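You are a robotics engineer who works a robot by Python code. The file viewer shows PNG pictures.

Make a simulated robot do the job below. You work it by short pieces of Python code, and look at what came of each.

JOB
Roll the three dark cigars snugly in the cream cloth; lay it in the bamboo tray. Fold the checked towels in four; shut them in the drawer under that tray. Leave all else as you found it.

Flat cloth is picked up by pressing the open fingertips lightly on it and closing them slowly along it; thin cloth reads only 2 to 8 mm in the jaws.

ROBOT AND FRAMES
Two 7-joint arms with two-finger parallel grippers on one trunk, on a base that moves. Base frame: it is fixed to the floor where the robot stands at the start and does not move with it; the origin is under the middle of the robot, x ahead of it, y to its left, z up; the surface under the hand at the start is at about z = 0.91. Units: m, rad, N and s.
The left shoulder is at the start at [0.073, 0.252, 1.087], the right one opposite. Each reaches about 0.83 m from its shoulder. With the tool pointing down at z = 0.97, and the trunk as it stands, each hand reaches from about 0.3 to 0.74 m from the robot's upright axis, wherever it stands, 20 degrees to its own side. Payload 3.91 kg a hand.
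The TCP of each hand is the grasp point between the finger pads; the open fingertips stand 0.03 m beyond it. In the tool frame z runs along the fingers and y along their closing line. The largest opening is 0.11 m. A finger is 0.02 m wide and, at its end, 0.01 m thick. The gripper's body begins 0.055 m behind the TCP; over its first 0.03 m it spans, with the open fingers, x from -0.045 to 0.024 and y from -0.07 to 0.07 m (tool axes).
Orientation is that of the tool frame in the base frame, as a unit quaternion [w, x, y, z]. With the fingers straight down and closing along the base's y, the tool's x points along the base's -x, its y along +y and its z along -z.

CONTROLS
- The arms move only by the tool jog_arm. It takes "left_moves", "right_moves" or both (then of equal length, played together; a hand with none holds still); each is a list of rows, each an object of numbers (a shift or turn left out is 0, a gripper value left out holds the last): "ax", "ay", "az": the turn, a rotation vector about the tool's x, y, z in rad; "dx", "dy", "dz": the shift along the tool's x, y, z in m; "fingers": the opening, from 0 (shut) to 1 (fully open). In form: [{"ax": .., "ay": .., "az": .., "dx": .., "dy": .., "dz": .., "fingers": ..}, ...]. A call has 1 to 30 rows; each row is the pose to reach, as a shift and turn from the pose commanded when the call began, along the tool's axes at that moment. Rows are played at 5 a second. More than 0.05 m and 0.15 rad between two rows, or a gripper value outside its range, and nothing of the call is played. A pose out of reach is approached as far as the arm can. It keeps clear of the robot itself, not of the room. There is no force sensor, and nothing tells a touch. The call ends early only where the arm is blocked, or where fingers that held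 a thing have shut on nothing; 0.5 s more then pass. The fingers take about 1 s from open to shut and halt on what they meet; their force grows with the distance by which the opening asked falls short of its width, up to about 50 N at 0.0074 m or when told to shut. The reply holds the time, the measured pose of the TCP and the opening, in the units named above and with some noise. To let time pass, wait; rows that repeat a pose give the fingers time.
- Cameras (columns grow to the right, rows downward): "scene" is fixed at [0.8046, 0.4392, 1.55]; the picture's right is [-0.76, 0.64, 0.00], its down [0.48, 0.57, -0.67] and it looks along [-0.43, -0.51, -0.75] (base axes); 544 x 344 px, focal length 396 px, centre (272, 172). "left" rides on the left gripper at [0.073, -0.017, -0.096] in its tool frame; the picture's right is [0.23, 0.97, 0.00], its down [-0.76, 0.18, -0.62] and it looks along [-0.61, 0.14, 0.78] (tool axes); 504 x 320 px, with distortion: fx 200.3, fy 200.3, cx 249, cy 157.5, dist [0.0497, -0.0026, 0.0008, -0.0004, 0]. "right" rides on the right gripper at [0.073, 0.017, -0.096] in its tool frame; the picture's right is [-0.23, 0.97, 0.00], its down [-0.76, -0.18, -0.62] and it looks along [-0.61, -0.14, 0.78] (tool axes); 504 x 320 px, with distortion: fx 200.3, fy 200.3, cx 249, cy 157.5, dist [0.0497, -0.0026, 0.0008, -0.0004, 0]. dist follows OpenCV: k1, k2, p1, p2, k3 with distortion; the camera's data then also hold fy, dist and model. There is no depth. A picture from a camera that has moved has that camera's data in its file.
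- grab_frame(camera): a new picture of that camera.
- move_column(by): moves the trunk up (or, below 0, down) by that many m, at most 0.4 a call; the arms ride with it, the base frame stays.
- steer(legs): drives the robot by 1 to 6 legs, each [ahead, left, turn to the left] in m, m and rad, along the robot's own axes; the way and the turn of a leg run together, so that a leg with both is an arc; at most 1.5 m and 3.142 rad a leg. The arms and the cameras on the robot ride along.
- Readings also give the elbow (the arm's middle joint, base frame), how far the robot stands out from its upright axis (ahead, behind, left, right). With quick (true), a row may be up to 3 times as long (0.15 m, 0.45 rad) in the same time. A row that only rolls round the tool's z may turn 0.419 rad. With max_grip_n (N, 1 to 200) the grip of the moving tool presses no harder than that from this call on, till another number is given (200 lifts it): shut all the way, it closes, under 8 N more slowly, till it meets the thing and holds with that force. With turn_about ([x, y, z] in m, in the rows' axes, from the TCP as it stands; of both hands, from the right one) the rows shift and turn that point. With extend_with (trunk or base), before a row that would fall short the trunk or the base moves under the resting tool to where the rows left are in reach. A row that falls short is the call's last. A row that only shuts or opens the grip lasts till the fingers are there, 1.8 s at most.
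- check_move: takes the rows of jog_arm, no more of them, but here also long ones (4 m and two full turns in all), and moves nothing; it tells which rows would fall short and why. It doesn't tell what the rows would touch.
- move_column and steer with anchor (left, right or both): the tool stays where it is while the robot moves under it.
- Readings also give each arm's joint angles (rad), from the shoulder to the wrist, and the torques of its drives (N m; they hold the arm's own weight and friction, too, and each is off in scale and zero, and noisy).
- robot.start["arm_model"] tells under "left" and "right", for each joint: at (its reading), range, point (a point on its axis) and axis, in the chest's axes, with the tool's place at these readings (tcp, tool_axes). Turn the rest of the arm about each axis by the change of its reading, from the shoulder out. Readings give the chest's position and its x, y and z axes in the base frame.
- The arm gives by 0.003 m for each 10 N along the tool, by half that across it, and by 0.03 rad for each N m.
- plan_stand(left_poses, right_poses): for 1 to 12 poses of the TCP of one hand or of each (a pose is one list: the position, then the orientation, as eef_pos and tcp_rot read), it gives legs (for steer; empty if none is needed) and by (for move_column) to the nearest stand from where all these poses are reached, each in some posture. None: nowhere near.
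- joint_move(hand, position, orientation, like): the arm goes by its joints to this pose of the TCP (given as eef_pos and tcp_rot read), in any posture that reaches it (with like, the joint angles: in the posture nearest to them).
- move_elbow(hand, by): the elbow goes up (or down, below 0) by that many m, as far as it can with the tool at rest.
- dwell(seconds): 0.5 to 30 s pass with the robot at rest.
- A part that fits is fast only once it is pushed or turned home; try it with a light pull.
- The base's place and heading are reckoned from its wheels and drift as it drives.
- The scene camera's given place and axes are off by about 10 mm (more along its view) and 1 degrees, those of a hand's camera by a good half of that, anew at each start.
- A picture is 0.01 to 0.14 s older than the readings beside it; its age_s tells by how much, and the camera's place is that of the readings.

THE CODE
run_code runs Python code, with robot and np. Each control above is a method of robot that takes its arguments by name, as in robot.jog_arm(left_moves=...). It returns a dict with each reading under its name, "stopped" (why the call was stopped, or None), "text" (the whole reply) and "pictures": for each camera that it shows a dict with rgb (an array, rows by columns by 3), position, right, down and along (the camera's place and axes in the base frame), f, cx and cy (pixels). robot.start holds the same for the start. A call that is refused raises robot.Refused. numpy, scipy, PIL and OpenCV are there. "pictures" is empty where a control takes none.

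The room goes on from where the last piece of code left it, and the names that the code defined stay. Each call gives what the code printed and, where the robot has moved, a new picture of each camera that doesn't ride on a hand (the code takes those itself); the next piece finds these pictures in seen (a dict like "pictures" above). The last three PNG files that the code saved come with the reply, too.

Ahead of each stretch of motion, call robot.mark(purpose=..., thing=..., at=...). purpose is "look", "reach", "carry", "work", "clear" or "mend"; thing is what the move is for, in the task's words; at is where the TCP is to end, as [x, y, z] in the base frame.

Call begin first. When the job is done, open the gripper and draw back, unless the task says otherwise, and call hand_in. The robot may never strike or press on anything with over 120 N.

Request:
begin()

```text
The code runs in /workdir/runs/start0.
clock: 0.0
left_eef_pos: [0.3792, 0.215, 1.0759]
left_tcp_rot: [-0.002, -0.003, 1.0, -0.004]
left_finger_gap: 0.1099
left_joint angles: [2.618, 0.915, -1.552, 2.154, 2.077, -1.737, 1.295]
left_joint torques: [11.99, -3.41, 6.37, -3.27, 0.0, 0.12, 0.01]
left_elbow: [0.2699, 0.4971, 1.1989]
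right_eef_pos: [0.4179, -0.1155, 1.0733]
right_tcp_rot: [0.003, 0.005, 1.0, -0.001]
right_finger_gap: 0.1099
right_joint angles: [2.52, 0.579, -1.501, 1.948, -1.14, 1.712, -1.723]
right_joint torques: [15.15, -0.2, 6.77, -3.1, 0.0, 0.22, 0.08]
right_elbow: [0.3421, -0.409, 1.2079]
trunk travel left (down, up): [-0.351, 0.163]
robot x, y, heading: [-0.0006, 0.0029, -0.0]
stands out: [0.46, 0.31, 0.56, 0.47]
chest position: [0.0557, -0.0, 1.0972]
chest axes: [[0.8601, 0.0, -0.5101], [0.0, 1.0, 0.0], [0.5101, 0.0, 0.8601]]
at 0 s; pictures: scene
```

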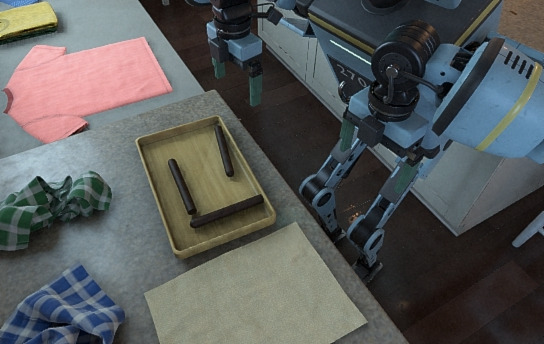

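```python
import json
from PIL import Image
print(robot.start.keys())
print(robot.start['text'] if 'text' in robot.start else '')
print(json.dumps(robot.start['arm_model'],default=lambda o:np.array(o).tolist()))
def sv(p,name,s=2):
    im=Image.fromarray(np.asarray(p['rgb']).astype(np.uint8)); im=im.resize((im.width*s,im.height*s),Image.LANCZOS); im.save(name)
P={}
for c in ['scene','left','right']:
    r=robot.grab_frame(camera=c)
    p=r['pictures'][c]; P[c]=p
    print(c,{k:v for k,v in p.items() if k!='rgb'})
    sv(p,c+'.png',3 if c=='scene' else 2)
print(r.keys())
```

```text
dict_keys(['stopped', 'text', 'clock', 'left_eef_pos', 'left_tcp_rot', 'left_finger_gap', 'left_joint angles', 'left_joint torques', 'left_elbow', 'right_eef_pos', 'right_tcp_rot', 'right_finger_gap', 'right_joint angles', 'right_joint torques', 'right_elbow', 'trunk travel left (down, up)', 'robot x, y, heading', 'stands out', 'chest position', 'chest axes', 'pictures', 'arm_model'])
clock: 0.0
left_eef_pos: [0.3792, 0.215, 1.0759]
left_tcp_rot: [-0.002, -0.003, 1.0, -0.004]
left_finger_gap: 0.1099
left_joint angles: [2.618, 0.915, -1.552, 2.154, 2.077, -1.737, 1.295]
left_joint torques: [11.99, -3.41, 6.37, -3.27, 0.0, 0.12, 0.01]
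left_elbow: [0.2699, 0.4971, 1.1989]
right_eef_pos: [0.4179, -0.1155, 1.0733]
right_tcp_rot: [0.003, 0.005, 1.0, -0.001]
right_finger_gap: 0.1099
right_joint angles: [2.52, 0.579, -1.501, 1.948, -1.14, 1.712, -1.723]
right_joint torques: [15.15, -0.2, 6.77, -3.1, 0.0, 0.22, 0.08]
right_elbow: [0.3421, -0.409, 1.2079]
trunk travel left (down, up): [-0.351, 0.163]
robot x, y, heading: [-0.0006, 0.0029, -0.0]
stands out: [0.46, 0.31, 0.56, 0.47]
chest position: [0.0557, -0.0, 1.0972]
chest axes: [[0.8601, 0.0, -0.5101], [0.0, 1.0, 0.0], [0.5101, 0.0, 0.8601]]
{"left": {"at": [2.61834, 0.91473, -1.5523, 2.15409, 2.07659, -1.73748, 1.29521], "range": [[-1.15192, 2.96706], [-0.40143, 2.56563], [-2.56563, 2.56563], [0.03491, 2.51327], [-2.86234, 2.86234], [-2.00713, 2.00713], [-3.00197, 3.00197]], "point": [[0.02, 0.182, 0.0], [0.02, 0.252, 0.0], [0.0504, 0.3311, 0.0527], [0.1328, 0.4974, 0.1967], [0.1614, 0.4143, 0.2499], [0.1926, 0.2168, 0.3104], [0.2205, 0.2163, 0.263]], "axis": [[0.0, -1.0, 0.0], [-0.8662, 0.0, 0.4997], [-0.3048, -0.7924, -0.5283], [0.8733, -0.0113, -0.487], [-0.1493, 0.9454, -0.2896], [-0.8288, -0.2794, -0.4849], [-0.5071, 0.0085, 0.8618]], "slides": [false, false, false, false, false, false, false], "tcp": [0.289, 0.2151, 0.1466], "tool_axes": [[-0.8619, -0.0076, -0.507], [-0.0023, 0.9999, -0.0112], [0.5071, -0.0085, -0.8618]]}, "right": {"at": [2.52095, 0.57997, -1.50151, 1.94779, -1.1404, 1.71199, -1.72299], "range": [[-1.15192, 2.96706], [-0.40143, 2.56563], [-2.56563, 2.56563], [0.03491, 2.51327], [-2.86234, 2.86234], [-2.00713, 2.00713], [-3.00197, 3.00197]], "point": [[0.02, -0.182, 0.0], [0.02, -0.252, 0.0], [0.0686, -0.3067, 0.0679], [0.1897, -0.4094, 0.241], [0.2125, -0.3193, 0.2851], [0.2259, -0.1151, 0.3269], [0.2542, -0.1152, 0.2798]], "axis":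 [[0.0, -1.0, 0.0], [0.8135, 0.0, -0.5815], [0.4864, -0.548, 0.6805], [-0.8337, -0.058, 0.5492], [0.0641, 0.9776, 0.2005], [-0.8464, 0.1597, -0.5081], [0.5144, -0.0018, -0.8575]], "slides": [false, false, false, false, false, false, false], "tcp": [0.3236, -0.1154, 0.164], "tool_axes": [[-0.8575, 0.0082, -0.5144], [0.0079, 1.0, 0.0027], [0.5144, -0.0018, -0.8575]]}}
scene {'position': array([0.8046, 0.4392, 1.55  ]), 'right': array([-0.7646,  0.6446,  0.    ]), 'down': array([ 0.4806,  0.5701, -0.6663]), 'along': array([-0.4294, -0.5094, -0.7457]), 'f': 395.7, 'cx': 272.0, 'cy': 172.0, 'age_s': 0.058}
left {'position': array([0.3071, 0.1981, 1.1725]), 'right': array([-0.2349,  0.972 , -0.0071]), 'down': array([0.7622, 0.1887, 0.6193]), 'along': array([ 0.6033,  0.14  , -0.7852]), 'f': 200.3, 'cx': 249.0, 'cy': 157.5, 'fy': 200.3, 'dist': array([ 0.0497, -0.0026,  0.0008, -0.0004,  0.    ]), 'model': 'radial', 'age_s': 0.014}
right {'position': array([ 0.344 , -0.0971,  1.1686]), 'right': array([ 2.351e-01,  9.720e-01, -1.000e-04]), 'down': array([ 0.7568, -0.1829,  0.6276]), 'along': array([ 0.6099, -0.1476, -0.7786]), 'f': 200.3, 'cx': 249.0, 'cy': 157.5, 'fy': 200.3, 'dist': array([ 0.0497, -0.0026,  0.0008, -0.0004,  0.    ]), 'model': 'radial', 'age_s': 0.038}
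dict_keys(['stopped', 'text', 'taken', 'pictures'])
at 0 s; pictures: scene.png, left.png, right.png
```

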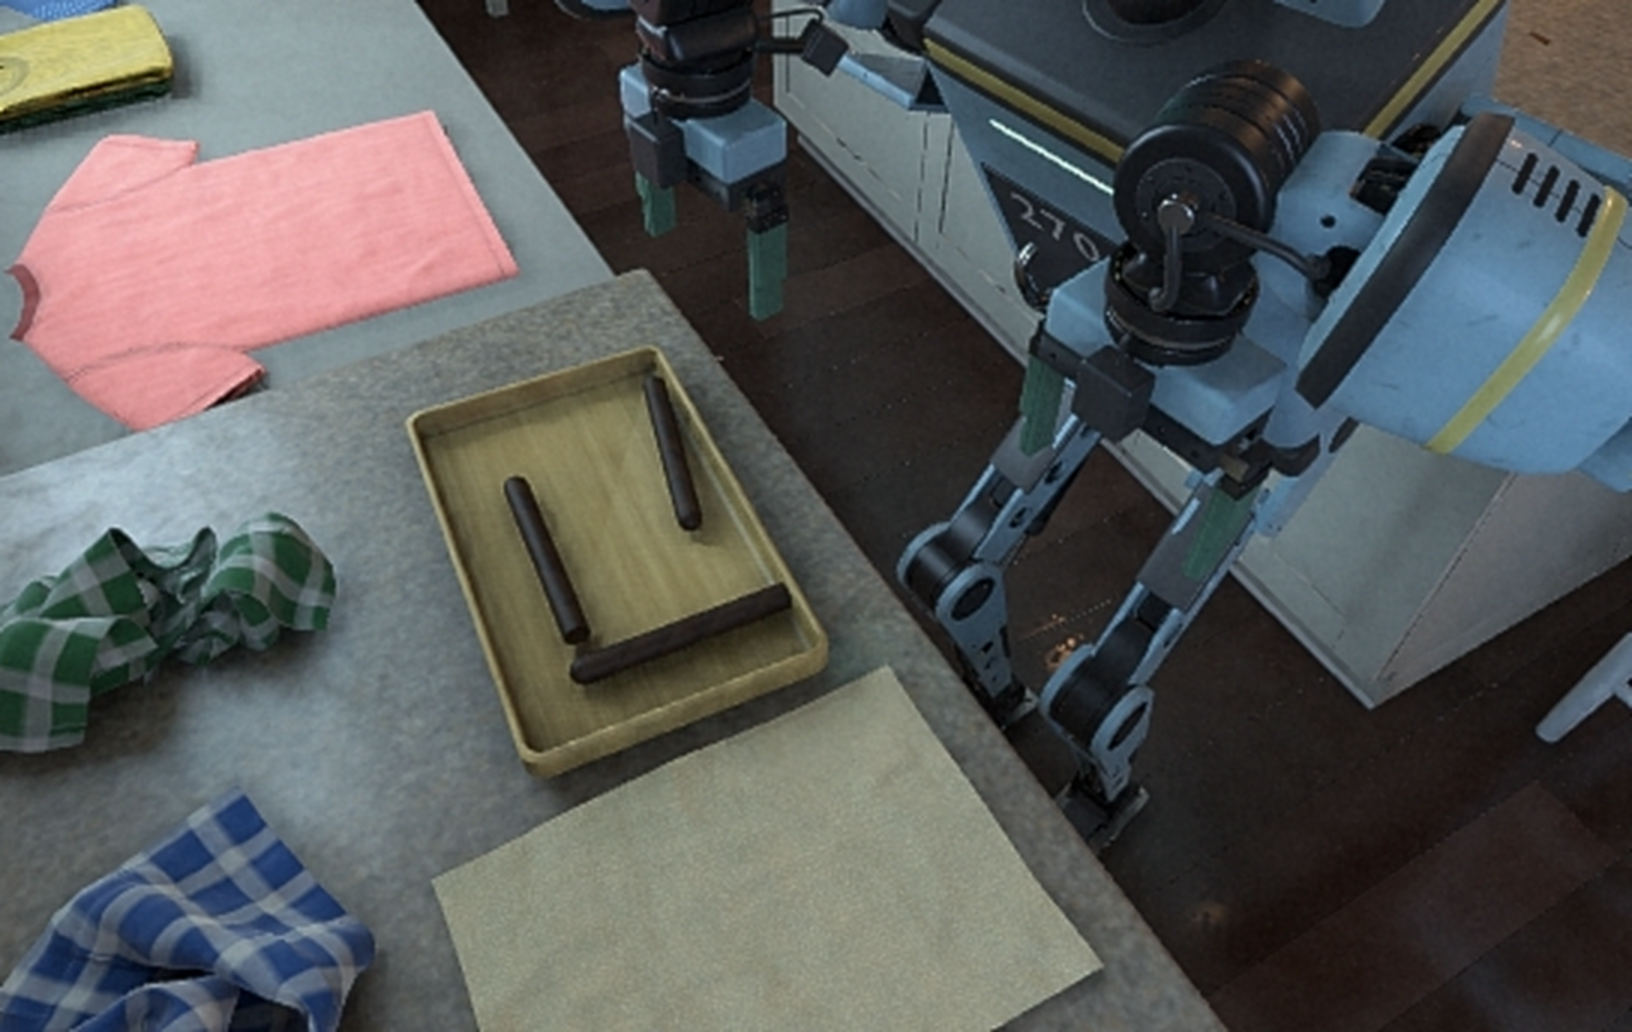

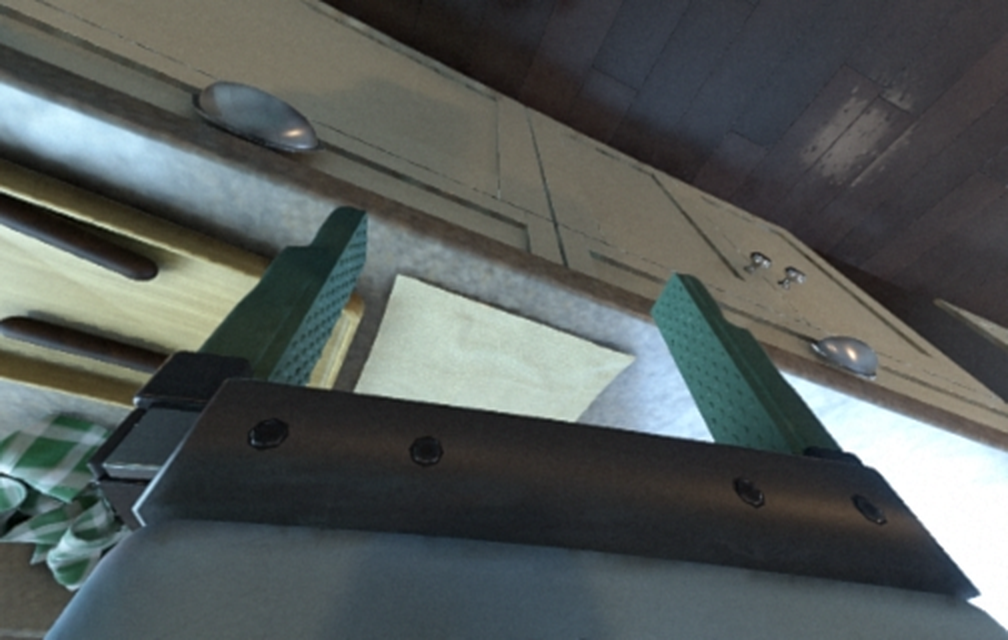

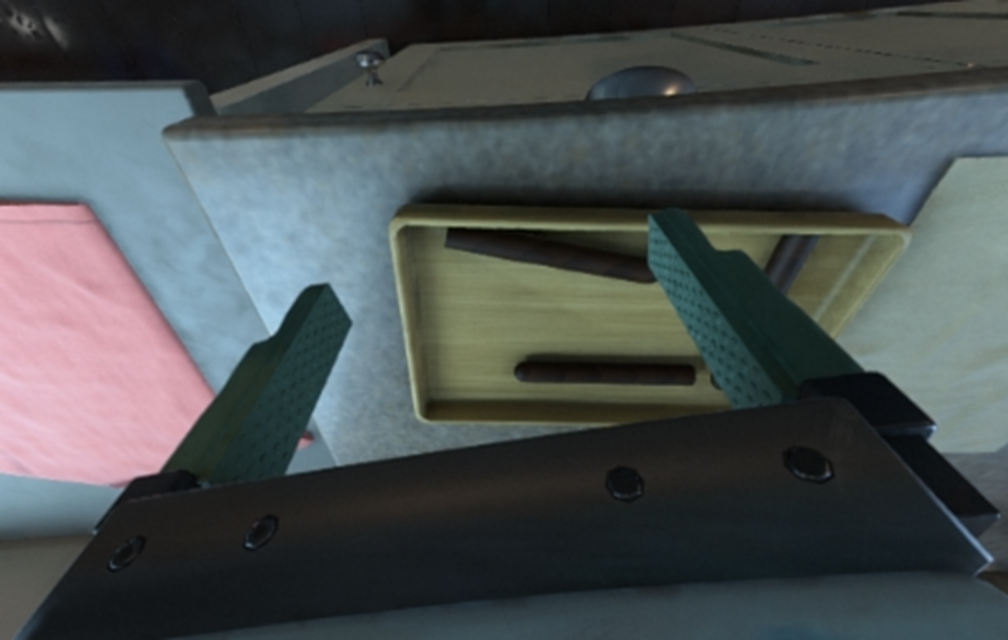

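```python
import cv2
from scipy.spatial.transform import Rotation as Rot
def Rc(p): return np.array([p['right'],p['down'],p['along']],float)
def KD(p):
    K=np.array([[p['f'],0,p['cx']],[0,p.get('fy',p['f']),p['cy']],[0,0,1.]]); D=np.array(p.get('dist',np.zeros(5)),float); return K,D
def proj(p,X):
    X=np.atleast_2d(np.array(X,float)); c=(X-p['position'])@Rc(p).T
    K,D=KD(p); z=np.maximum(c[:,2],1e-4); x=c[:,0]/z; y=c[:,1]/z; r2=x*x+y*y
    k=1+D[0]*r2+D[1]*r2**2+D[4]*r2**3
    xd=x*k+2*D[2]*x*y+D[3]*(r2+2*x*x); yd=y*k+D[2]*(r2+2*y*y)+2*D[3]*x*y
    uv=np.stack([K[0,0]*xd+K[0,2],K[1,1]*yd+K[1,2]],1); uv[(c[:,2]<0.005)|(r2>6)]=-1e4
    return uv
def ray(p,uv):
    K,D=KD(p); n=cv2.undistortPoints(np.array(uv,float).reshape(-1,1,2),K,D).reshape(-1,2)
    d=np.c_[n,np.ones(len(n))]@Rc(p); return d/np.linalg.norm(d,axis=1,keepdims=True)
def bp(p,uv,z=0.91,ax=2):
    d=ray(p,uv); t=(z-p['position'][ax])/d[:,ax]; return p['position']+d*t[:,None]
def tri(obs):
    A=np.zeros((3,3)); b=np.zeros(3); ds=[]
    for p,uv in obs:
        d=ray(p,uv)[0]; M=np.eye(3)-np.outer(d,d); A+=M; b+=M@p['position']; ds.append((M,p['position']))
    X=np.linalg.solve(A,b); return X,[round(float(np.linalg.norm(M@(X-o))),4) for M,o in ds]
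def ortho(p,z=0.91,xr=(0.3,1.0),yr=(-0.45,0.55),res=0.001,grid=0.05,name=None):
    xs=np.arange(xr[1],xr[0],-res); ys=np.arange(yr[1],yr[0],-res)
    XX,YY=np.meshgrid(xs,ys,indexing='ij'); uv=proj(p,np.c_[XX.ravel(),YY.ravel(),np.full(XX.size,z)])
    im=cv2.remap(np.asarray(p['rgb']).astype(np.uint8),uv[:,0].reshape(XX.shape).astype(np.float32),uv[:,1].reshape(XX.shape).astype(np.float32),cv2.INTER_CUBIC)
    im=np.ascontiguousarray(im)
    if grid:
        ov=im.copy()
        for x in np.arange(np.ceil(xr[0]/grid)*grid,xr[1],grid):
            r=int(round((xr[1]-x)/res)); cv2.line(ov,(0,r),(im.shape[1],r),(255,255,0),1); cv2.putText(im,'%.2f'%x,(2,r-2),0,0.4,(255,60,60),1); cv2.putText(ov,'%.2f'%x,(2,r-2),0,0.4,(255,60,60),1)
        for y in np.arange(np.ceil(yr[0]/grid)*grid,yr[1],grid):
            c=int(round((yr[1]-y)/res)); cv2.line(ov,(c,0),(c,im.shape[0]),(255,255,0),1); cv2.putText(im,'%.2f'%y,(c+2,12),0,0.4,(255,60,60),1); cv2.putText(ov,'%.2f'%y,(c+2,12),0,0.4,(255,60,60),1)
        im=cv2.addWeighted(im,0.75,ov,0.25,0)
    if name: Image.fromarray(im).save(name)
    return im
P0=dict(P)
for c in P: ortho(P[c],name='o_'+c+'.png',xr=(0.3,1.1),yr=(-0.5,0.6))
```

```text
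at 0 s; pictures: o_scene.png, o_left.png, o_right.png
```

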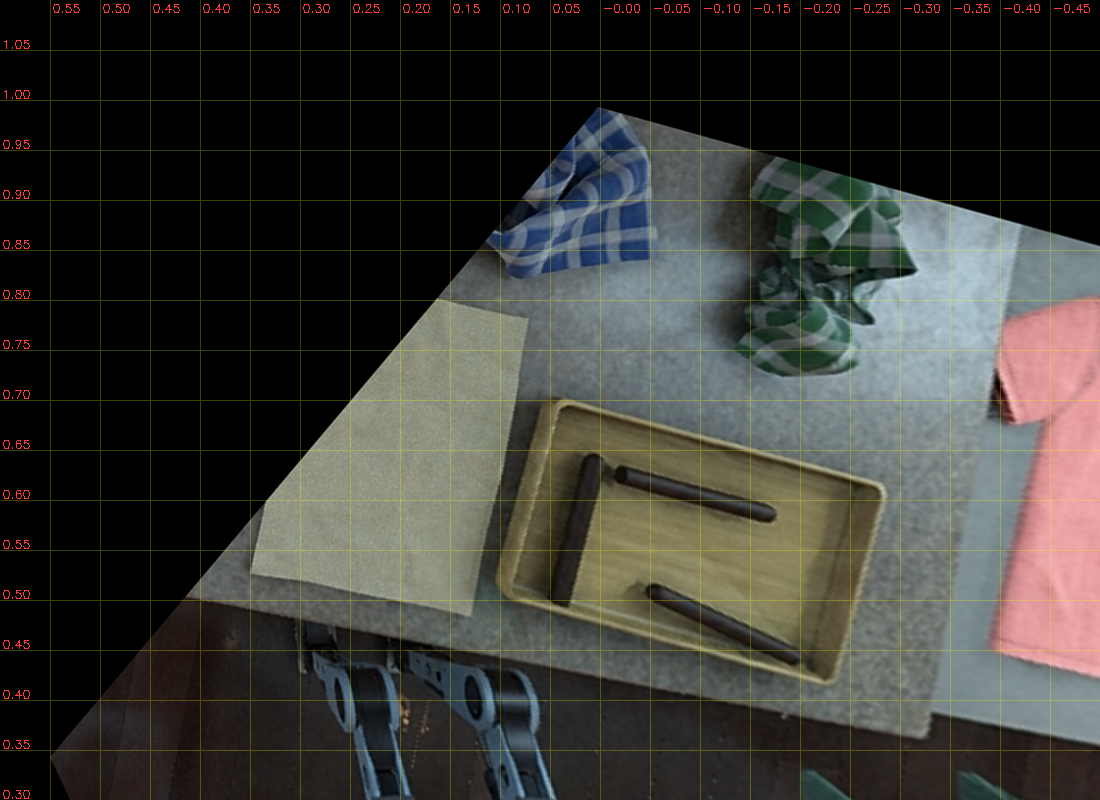

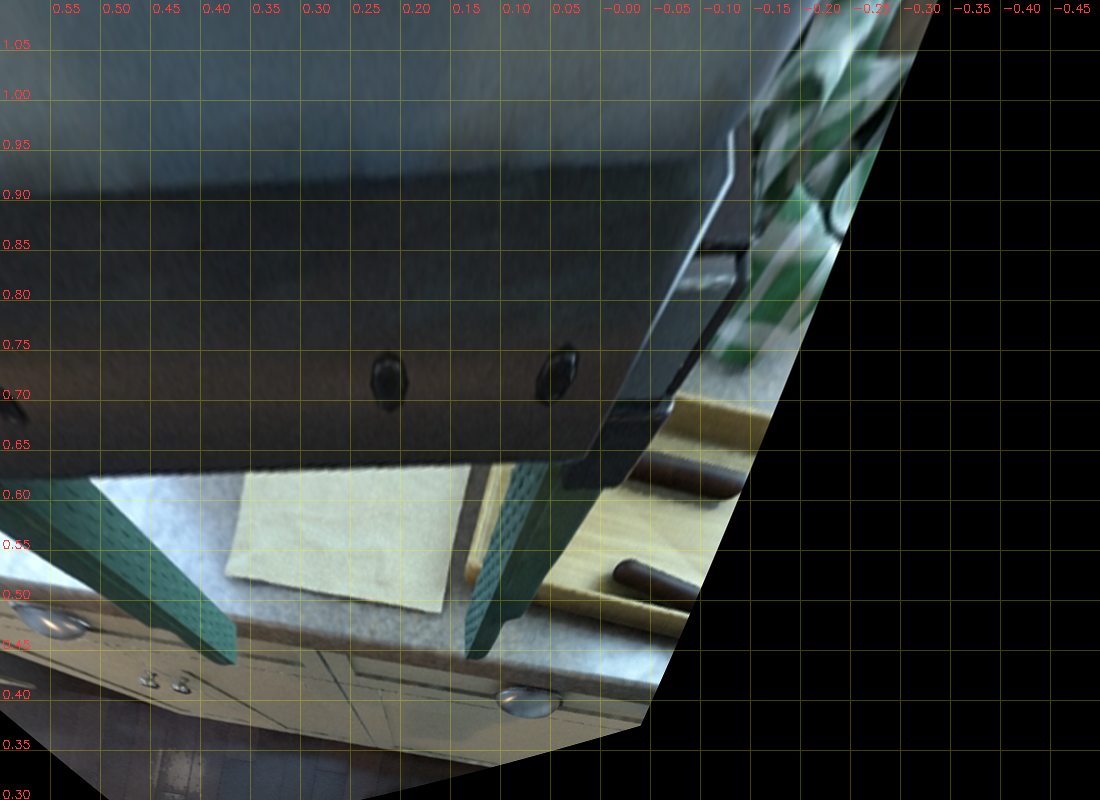

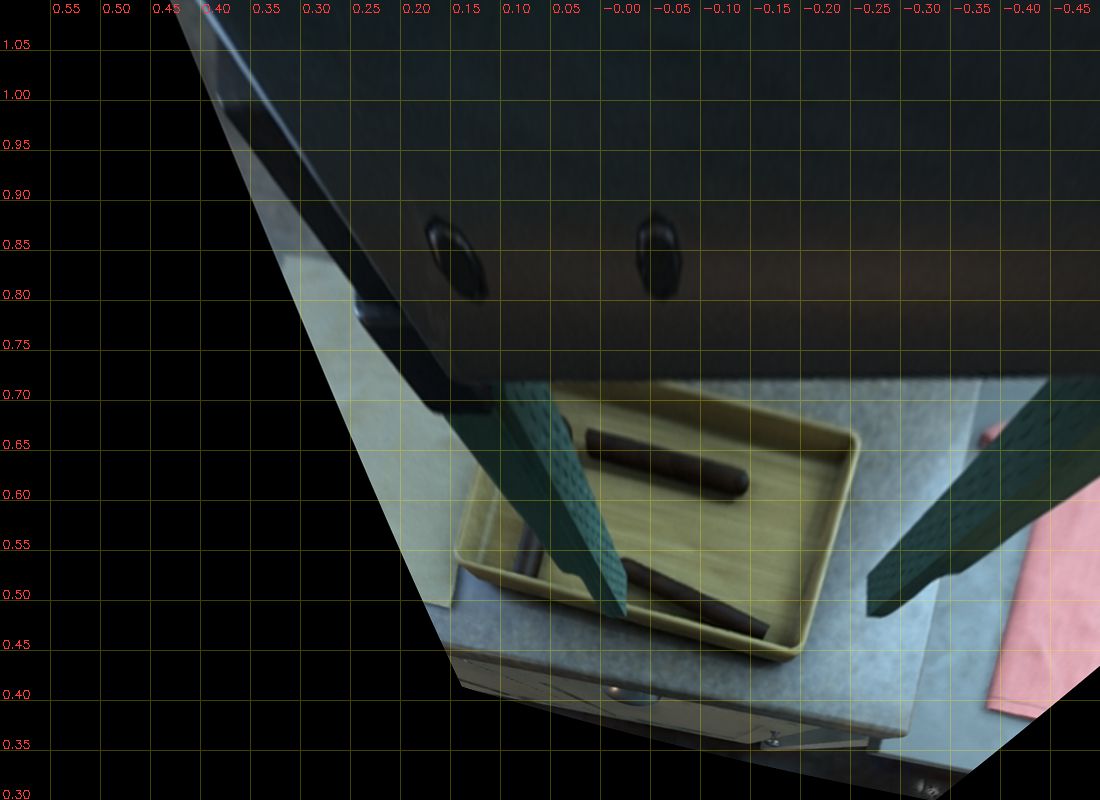

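```python
def q2R(q): return Rot.from_quat([q[1],q[2],q[3],q[0]]).as_matrix()
def R2q(R):
    q=Rot.from_matrix(R).as_quat(); return [q[3],q[0],q[1],q[2]]
S=robot.start
def tips(S,h):
    R=q2R(S[h+'_tcp_rot']); t=np.array(S[h+'_eef_pos']); g=S[h+'_finger_gap']/2
    pts=[[sx*0.01,sy*(g+o),0.03] for sy in(-1,1) for o in (0,0.01) for sx in (-1,1)]
    return np.array(pts)@R.T+t
def crop(p,box,s=6,pts=None,name=None,tick=10):
    x0,y0,x1,y1=box
    im=np.asarray(p['rgb']).astype(np.uint8)
    M=np.array([[s,0,-(x0)*s],[0,s,-(y0)*s]],float)
    o=cv2.warpAffine(im,M,((x1-x0)*s,(y1-y0)*s),flags=cv2.INTER_CUBIC)
    for x in range(int(np.ceil(x0/tick)*tick),x1,tick):
        cv2.line(o,((x-x0)*s,0),((x-x0)*s,6),(255,255,0),1); cv2.putText(o,str(x),((x-x0)*s-10,18),0,0.35,(255,255,0),1)
    for y in range(int(np.ceil(y0/tick)*tick),y1,tick):
        cv2.line(o,(0,(y-y0)*s),(6,(y-y0)*s),(255,255,0),1); cv2.putText(o,str(y),(8,(y-y0)*s+4),0,0.35,(255,255,0),1)
    if pts is not None:
        for u,v in pts:
            if abs(u)<5000: cv2.circle(o,(int(round((u-x0)*s)),int(round((v-y0)*s))),2,(255,0,0),-1)
    if name: Image.fromarray(o).save(name)
    return o
def avg(c,n=6):
    ps=[robot.grab_frame(camera=c)['pictures'][c] for i in range(n)]
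    p=dict(ps[-1]); p['rgb']=np.mean([np.asarray(q['rgb'],float) for q in ps],0).round().astype(np.uint8)
    for k in ['position','right','down','along']: p[k]=np.mean([q[k] for q in ps],0)
    return p
P0={c:avg(c) for c in ['scene','left','right']}
crop(P0['scene'],(195,40,435,220),6,np.r_[proj(P0['scene'],tips(S,'left')),proj(P0['scene'],tips(S,'right'))],'a.png')
crop(P0['left'],(80,20,460,220),4,proj(P0['left'],tips(S,'left')),'b.png')
crop(P0['right'],(70,0,504,230),4,proj(P0['right'],tips(S,'right')),'c.png')
```

```text
at 0 s; pictures: a.png, b.png, c.png
```

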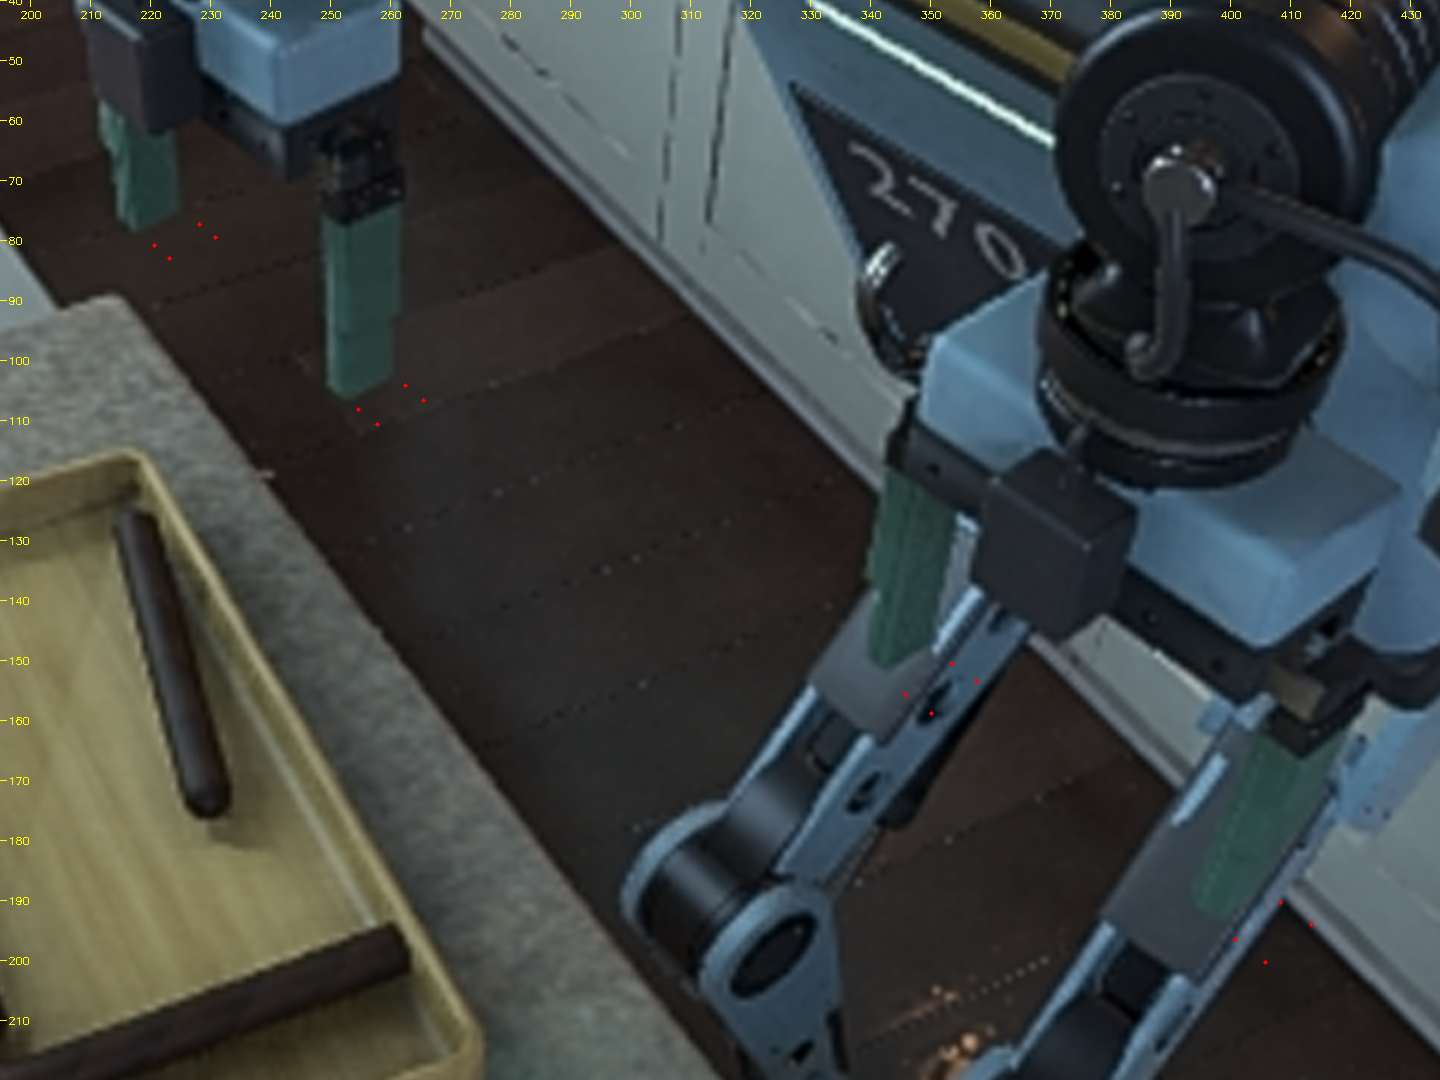

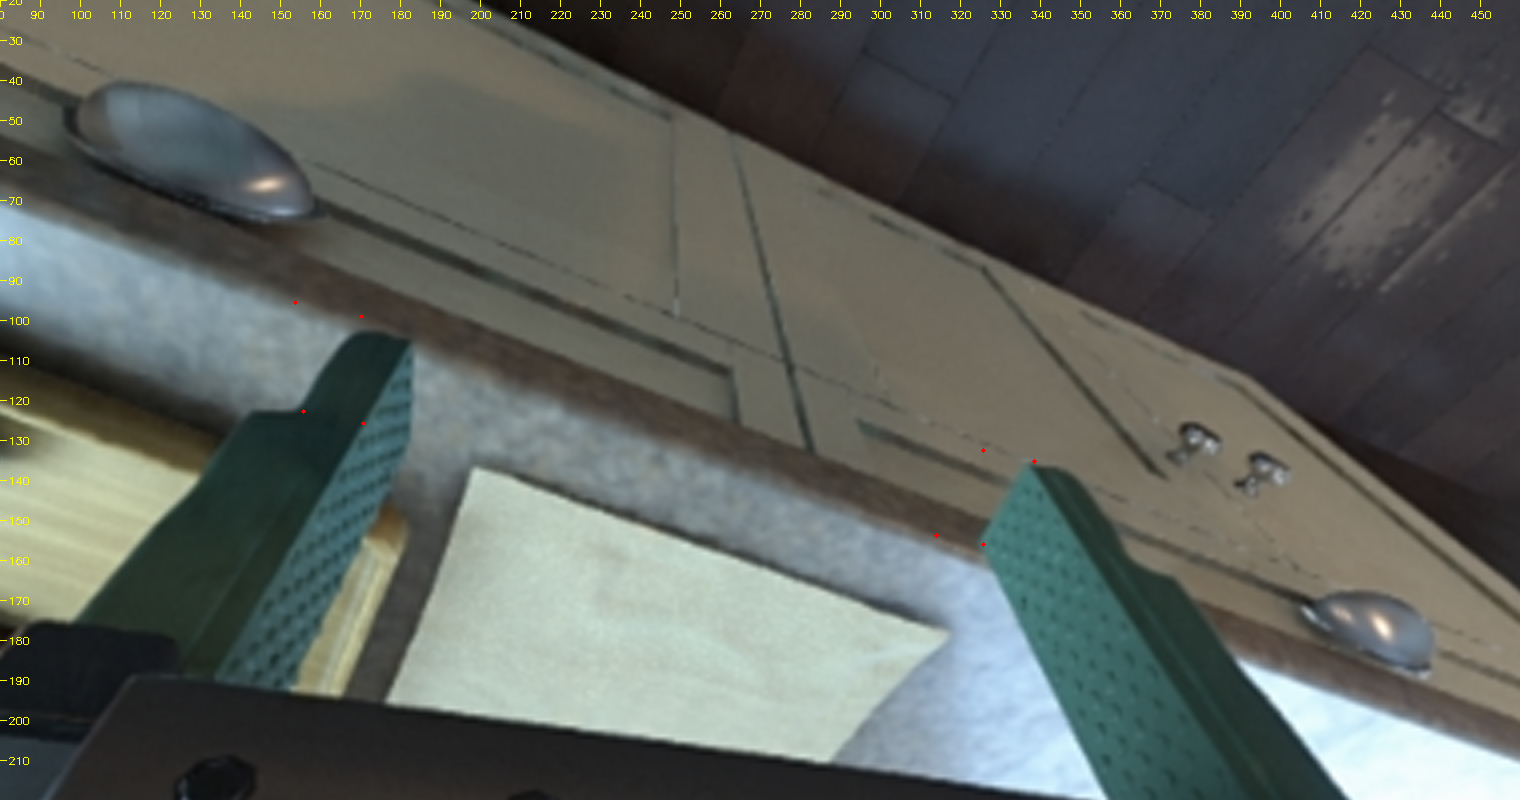

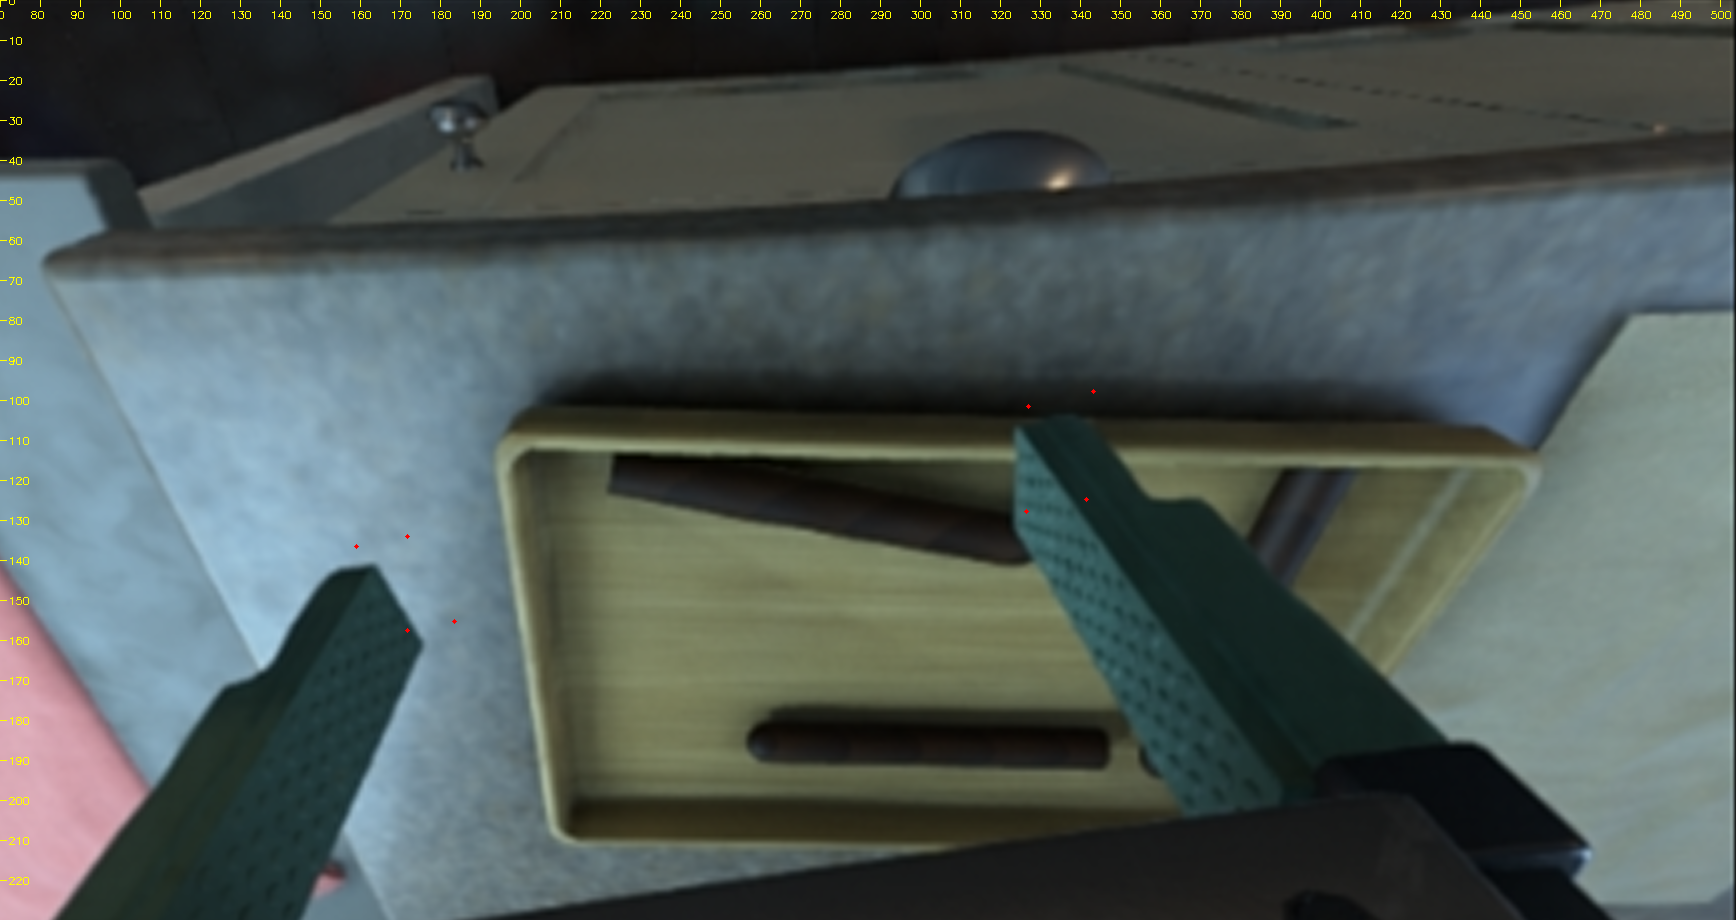

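```python
crop(P0['scene'],(120,85,380,344),5,None,'a.png')
crop(P0['left'],(0,60,260,320),5,None,'b.png')
crop(P0['right'],(0,140,504,320),3,None,'c.png')
```

```text
at 0 s; pictures: a.png, b.png, c.png
```

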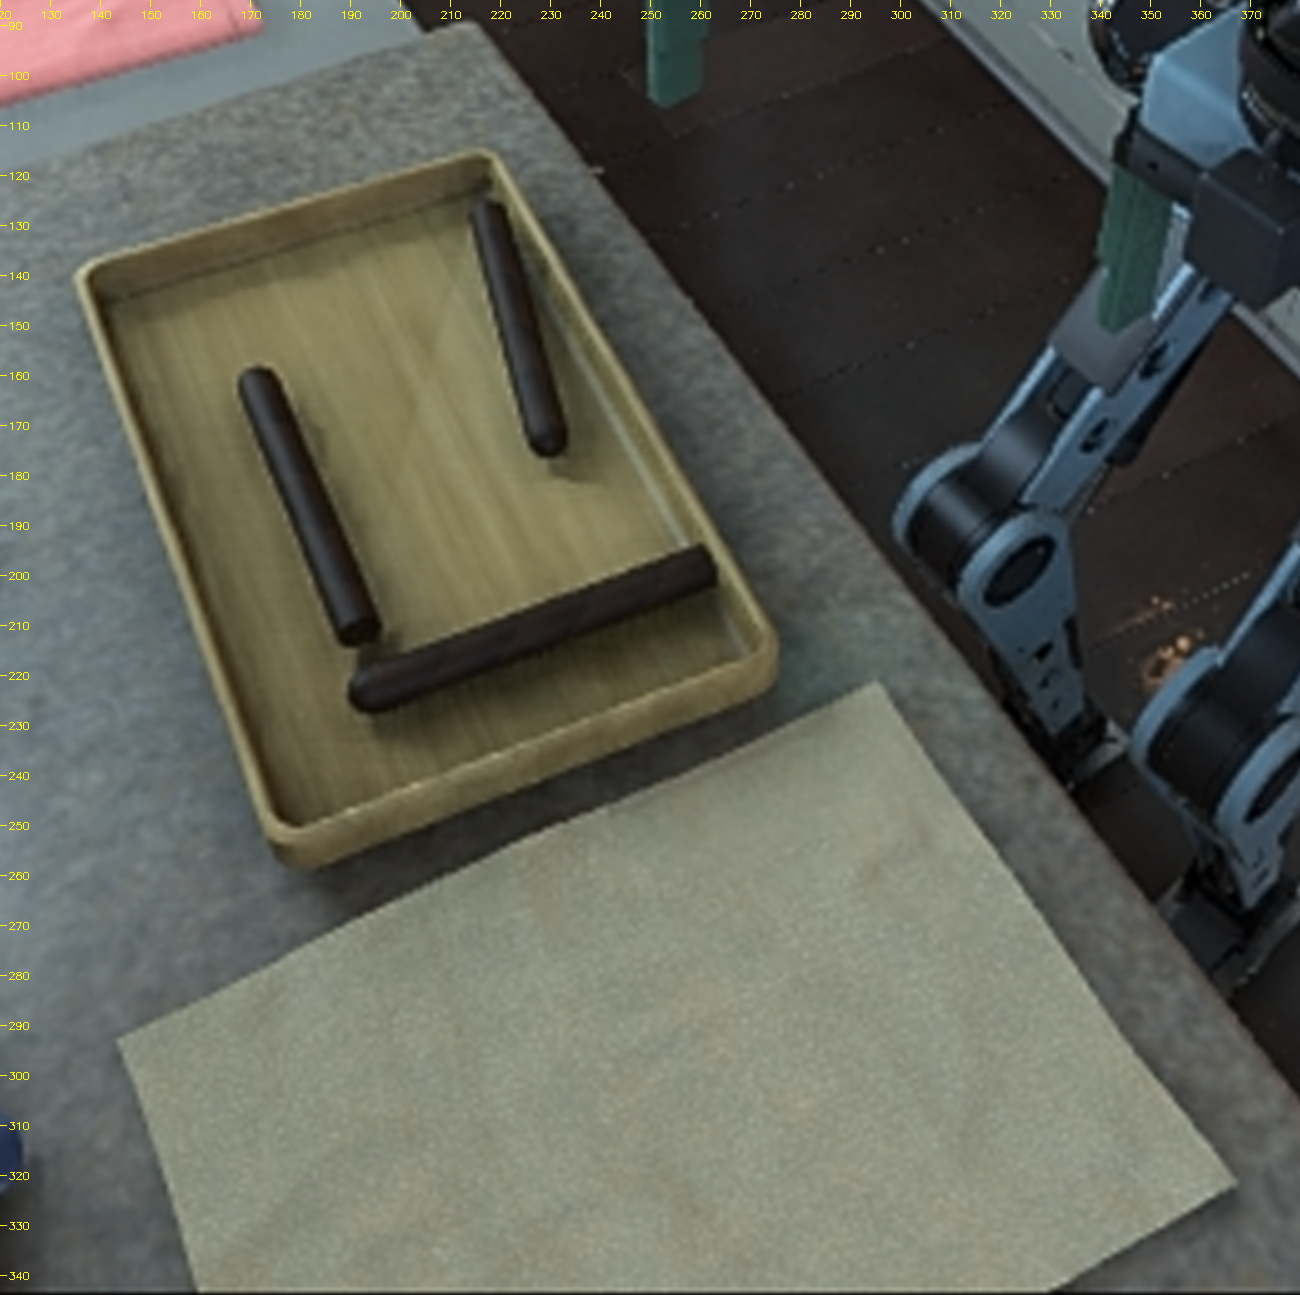

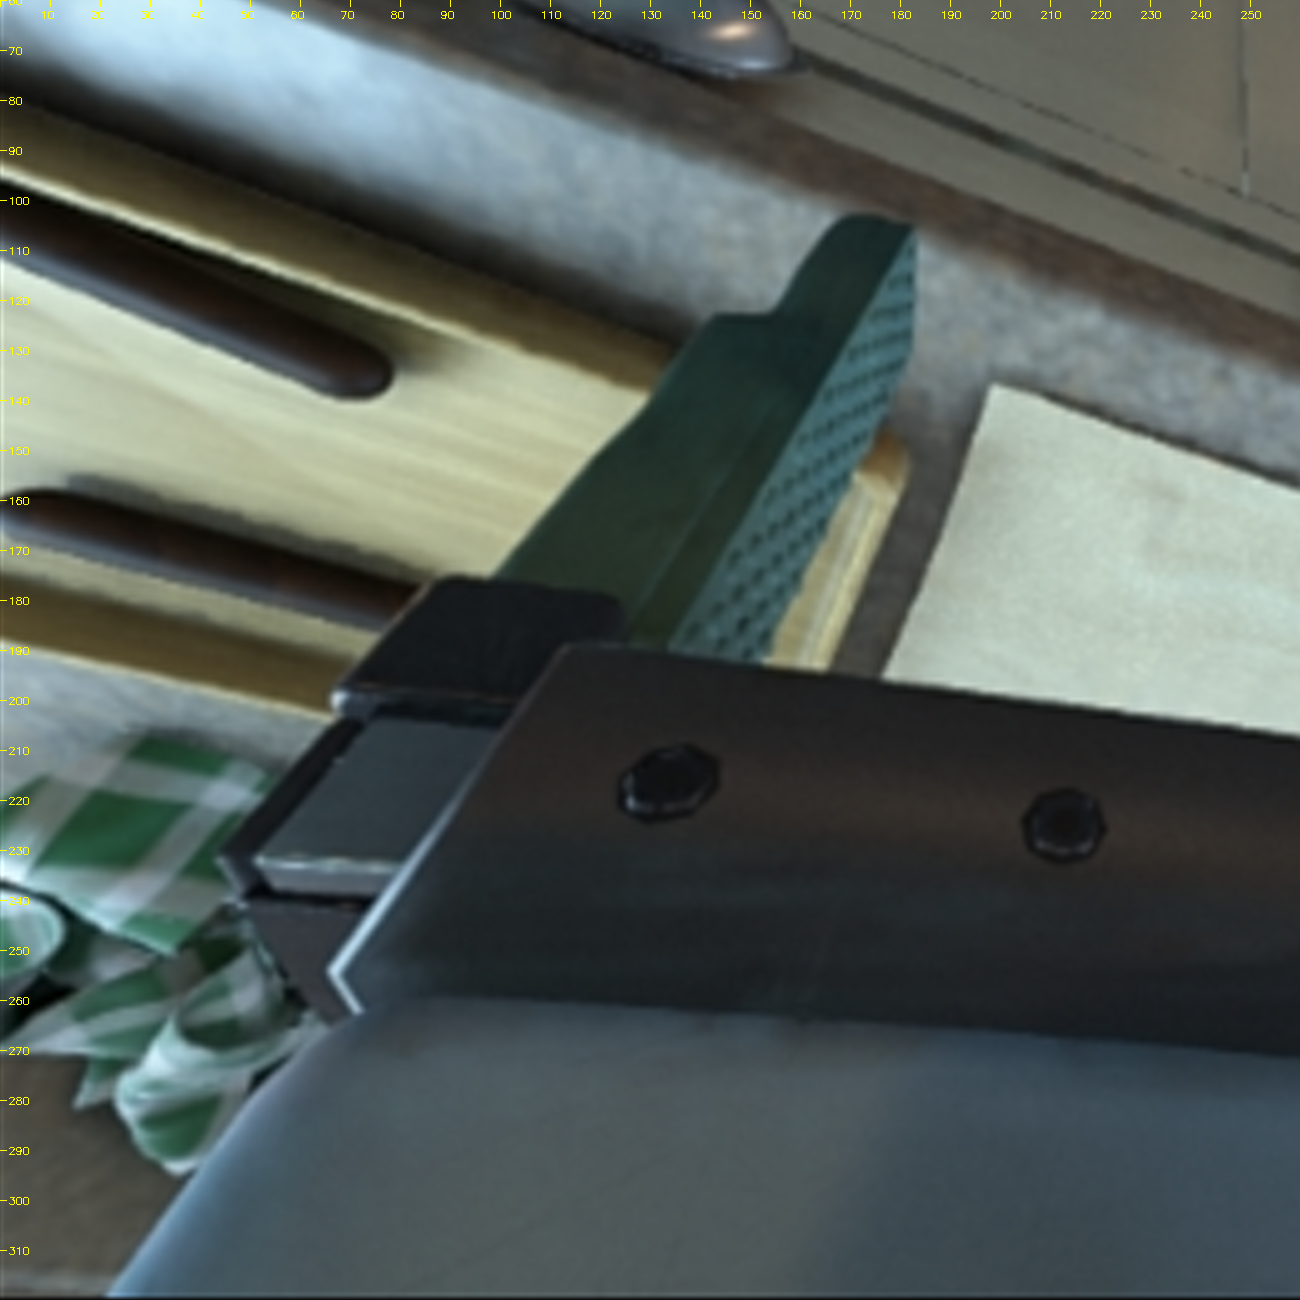

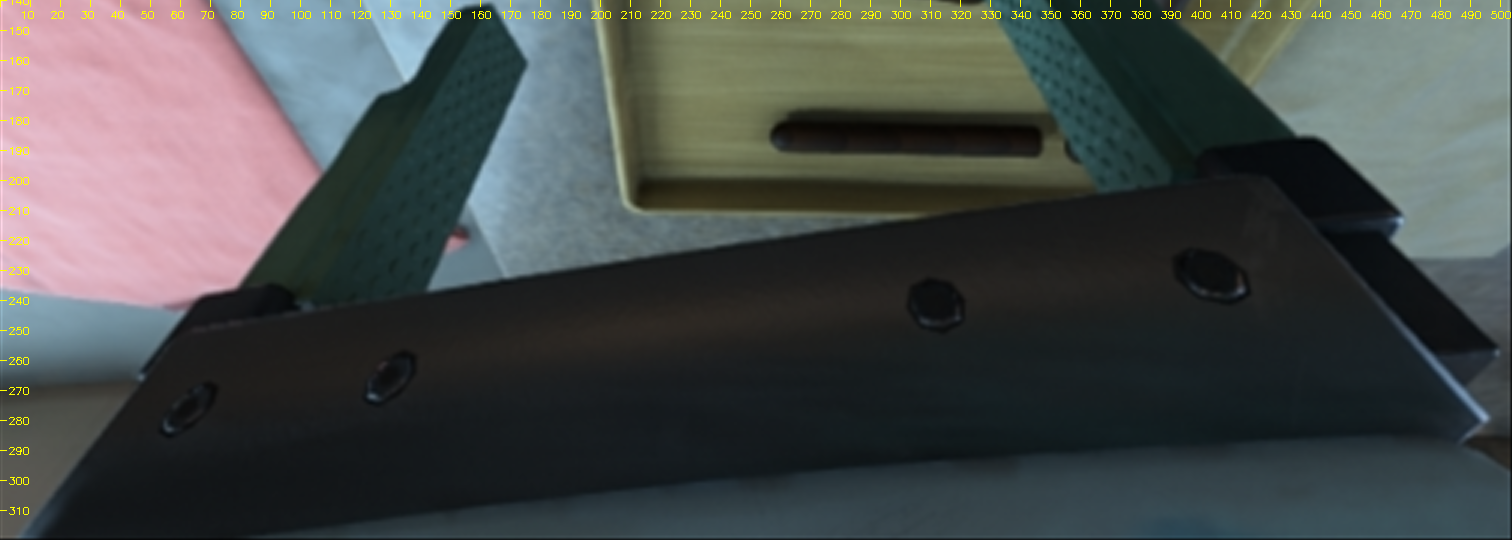

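```python
from scipy.optimize import least_squares
MOUNT={}
for h,sg in (('left',-1),('right',1)):
    R=q2R(np.array(S[h+'_tcp_rot'])); p=P0[h]
    al=np.array([-0.609,-0.142*sg,0.780]); al/=np.linalg.norm(al); ri=np.array([0.142*-sg,0.609,0]); ri/=np.linalg.norm(ri); dn=np.cross(al,ri)
    print(h,(p['position']-S[h+'_eef_pos'])@R,Rc(p)@R,ri,dn)
    m=dict(p); m['position']=np.array([0.073,0.017*sg,-0.096]); m['right']=ri; m['down']=dn; m['along']=al; MOUNT[h]=m
def corr(p,c):
    q=dict(p); R=Rc(p); R2=Rot.from_rotvec(c[3:]).as_matrix()@R
    q['position']=np.array(p['position'])+c[:3]@R; q['right'],q['down'],q['along']=R2; return q
FR={'s0':('scene',P0['scene']),'l0':('left',P0['left']),'r0':('right',P0['right'])}
OBS={ # name: {frame:uv}
'clothNR':{'s0':(295.6,221),'l0':(198.2,136.3),'r0':(477,78.3)},
'clothNL':{'s0':(367.4,321.8),'l0':(317.5,178)},
'cntR':{'s0':(214,89),'r0':(81,66)},
'trayNR':{'s0':(217.5,115.5),'r0':(196.5,111.5)},
'trayFR':{'s0':(136,139.5),'r0':(210,209.3)},
'trayNL':{'s0':(272.8,214.5),'r0':(452.5,117),'l0':(178.5,157)},
'c1round':{'s0':(229.3,172.5),'l0':(70,133.5),'r0':(321,134.5)},
'c2round':{'s0':(171.5,162),'r0':(263,185.2),'l0':(9,163.5)},
'c2flat':{'s0':(192,210.8),'r0':(346.5,186.7)},
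'c1flat':{'s0':(217.5,127.5),'r0':(223,117)},
'sleeve':{'s0':(88,123.5),'r0':(155.5,218)},
'shirt':{'s0':(172.5,90.5),'r0':(42,102.5)},
}
TOOLOBS=[('left',(0.01,-0.055,0.03),(183,105.5)),('left',(-0.01,-0.055,0.03),(182.5,129.5)),('left',(0.01,0.055,0.03),(336.5,136)),('left',(-0.01,0.055,0.03),(324.5,156)),
('right',(0.01,-0.055,0.03),(163.5,141)),('right',(-0.01,-0.055,0.03),(175.5,161)),('right',(0.01,0.055,0.03),(323.5,107)),('right',(-0.01,0.055,0.03),(323.5,131))]
BOLT={'left':[(133.8,216.3),(213,225),(374.3,246),(434.3,254.3)],'right':[(63,276),(130.3,265.7),(312,241.5),(404,231.8)]}
def tw(S,h,pt): return q2R(S[h+'_tcp_rot'])@np.array(pt)+S[h+'_eef_pos']
SCOBS=[(tw(S,'right',(-0.01,0.064,0.03)),(252.7,106.2)),(tw(S,'right',(0.01,0.064,0.03)),(260,102.5)),(tw(S,'right',(-0.01,-0.055,0.03)),(217.5,78.3)),(tw(S,'right',(0.01,-0.055,0.03)),(224.7,75.3)),(tw(S,'left',(-0.01,-0.055,0.03)),(342.5,151.7)),(tw(S,'left',(-0.01,0.064,0.03)),(397.5,193))]
ZP={'clothNR':0.002,'clothNL':0.002,'cntR':0.0}
def BA(verbose=True):
    names=list(OBS); X0=[tri([(FR[f][1],uv) for f,uv in OBS[n].items()])[0] for n in names]
    fr=[f for f in FR if FR[f][0]!='scene']
    x0=np.r_[np.zeros(18),0.025,0.025,0.048,-0.066,0.91,np.zeros(6*len(fr)),np.ravel(X0)]
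    ci={'scene':0,'left':6,'right':12}
    def res(x,show=False):
        r=[]; C={k:x[v:v+6] for k,v in ci.items()}; bx,b1,b2,bz,zc=x[18:23]
        F=x[23:23+6*len(fr)].reshape(-1,6); X=x[23+6*len(fr):].reshape(-1,3)
        r+=list(C['scene']/[.008,.008,.012,.015,.015,.015])
        for h in('left','right'): r+=list(C[h]/[.005,.005,.007,.009,.009,.009])
        r+=list((F/[.0015,.0015,.0015,.004,.004,.004]).ravel())
        cams={f:corr(FR[f][1],C[FR[f][0]]+(F[fr.index(f)] if f in fr else 0)) for f in FR}
        for i,n in enumerate(names):
            for f,uv in OBS[n].items():
                e=proj(cams[f],X[i])[0]-uv; r+=list(e/0.8)
                if show and np.abs(e).max()>1.2: print(n,f,e.round(1))
            if n in ZP: r.append((X[i][2]-zc-ZP[n])/0.0015)
        for h,pt,uv in TOOLOBS:
            e=proj(corr(MOUNT[h],C[h]),pt)[0]-uv; r+=list(e/0.8)
            if show: print(h,pt,e.round(1))
        for h in BOLT:
            e=proj(corr(MOUNT[h],C[h]),[[bx,y,bz] for y in(-b2,-b1,b1,b2)])-BOLT[h]; r+=list(e.ravel()/1.0)
            if show: print(h,'bolts',e.round(1).tolist())
        r.append((bx-0.025)/0.002); r.append((zc-0.91)/0.01)
        for Xw,uv in SCOBS:
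            e=proj(cams['s0'],Xw)[0]-uv; r+=list(e/2.0)
            if show: print('sc',e.round(1))
        return np.array(r)
    s=least_squares(res,x0,x_scale=0.01,loss='soft_l1'); x=s.x
    if verbose: res(x,True); print(x[:18].reshape(3,6).round(4),x[18:23].round(4))
    C={k:x[v:v+6] for k,v in ci.items()}; X=dict(zip(names,x[23+6*len(fr):].reshape(-1,3)))
    return C,X,x[22]
CC,XP,ZC=BA()
for n in XP: print(n,XP[n].round(4))
```

```text
left [ 0.07258796 -0.01723703 -0.09617408] [[ 2.29049044e-01  9.73421232e-01  2.46213160e-04]
 [-7.60817340e-01  1.79158478e-01 -6.23817469e-01]
 [-6.07281604e-01  1.42635648e-01  7.81648294e-01]] [0.22707796 0.97387658 0.        ] [-0.75983462  0.17716998 -0.62550951]
right [ 0.07350613  0.01747189 -0.09577809] [[-2.25369585e-01  9.74301983e-01 -4.64893229e-04]
 [-7.62348122e-01 -1.76554542e-01 -6.22683101e-01]
 [-6.06654369e-01 -1.39956091e-01  7.82537219e-01]] [-0.22707796  0.97387658  0.        ] [-0.75983462 -0.17716998 -0.62550951]
trayNL l0 [-1.2  0.9]
sleeve s0 [0.5 3.3]
left (0.01, -0.055, 0.03) [ 0.4 -0.4]
left (-0.01, -0.055, 0.03) [0.6 1.2]
left (0.01, 0.055, 0.03) [ 0.1 -0.4]
left (-0.01, 0.055, 0.03) [-0.3  0.3]
right (0.01, -0.055, 0.03) [ 0.2 -1.1]
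right (-0.01, -0.055, 0.03) [1.  0.2]
right (0.01, 0.055, 0.03) [ 0.3 -0.5]
right (-0.01, 0.055, 0.03) [0.1 1.9]
left bolts [[-0.2, 0.2], [-0.1, -0.0], [-0.2, -0.4], [0.1, 0.0]]
right bolts [[-0.4, 0.1], [0.1, -0.1], [0.1, -0.0], [-0.5, 0.1]]
sc [-0.5 -1.8]
sc [-0.1 -2. ]
sc [ 0.6 -1.4]
sc [ 1.  -1.8]
sc [1.1 1.1]
sc [0.1 0.4]
[[ 0.0005  0.0044 -0.0061  0.0103 -0.0138  0.0046]
 [-0.0084 -0.0038 -0.0016  0.0077  0.0014 -0.0095]
 [ 0.0025 -0.0057  0.0041  0.0005 -0.011  -0.0033]] [ 0.0241  0.0248  0.0452 -0.0632  0.9088]
clothNR [0.4857 0.1493 0.9114]
clothNL [0.5288 0.368  0.9102]
cntR [ 0.3654 -0.295   0.9087]
trayNR [ 0.436  -0.1797  0.9341]
trayFR [ 0.6216 -0.2298  0.9344]
trayNL [0.5191 0.1231 0.9318]
c1round [ 0.516  -0.0274  0.9204]
c2round [ 0.5937 -0.1264  0.9249]
c2flat [0.63   0.0109 0.9255]
c1flat [ 0.4549 -0.153   0.9251]
sleeve [ 0.6765 -0.3864  0.8921]
shirt [ 0.4087 -0.4618  0.828 ]
at 0 s; pictures: none, as the robot has not moved
```

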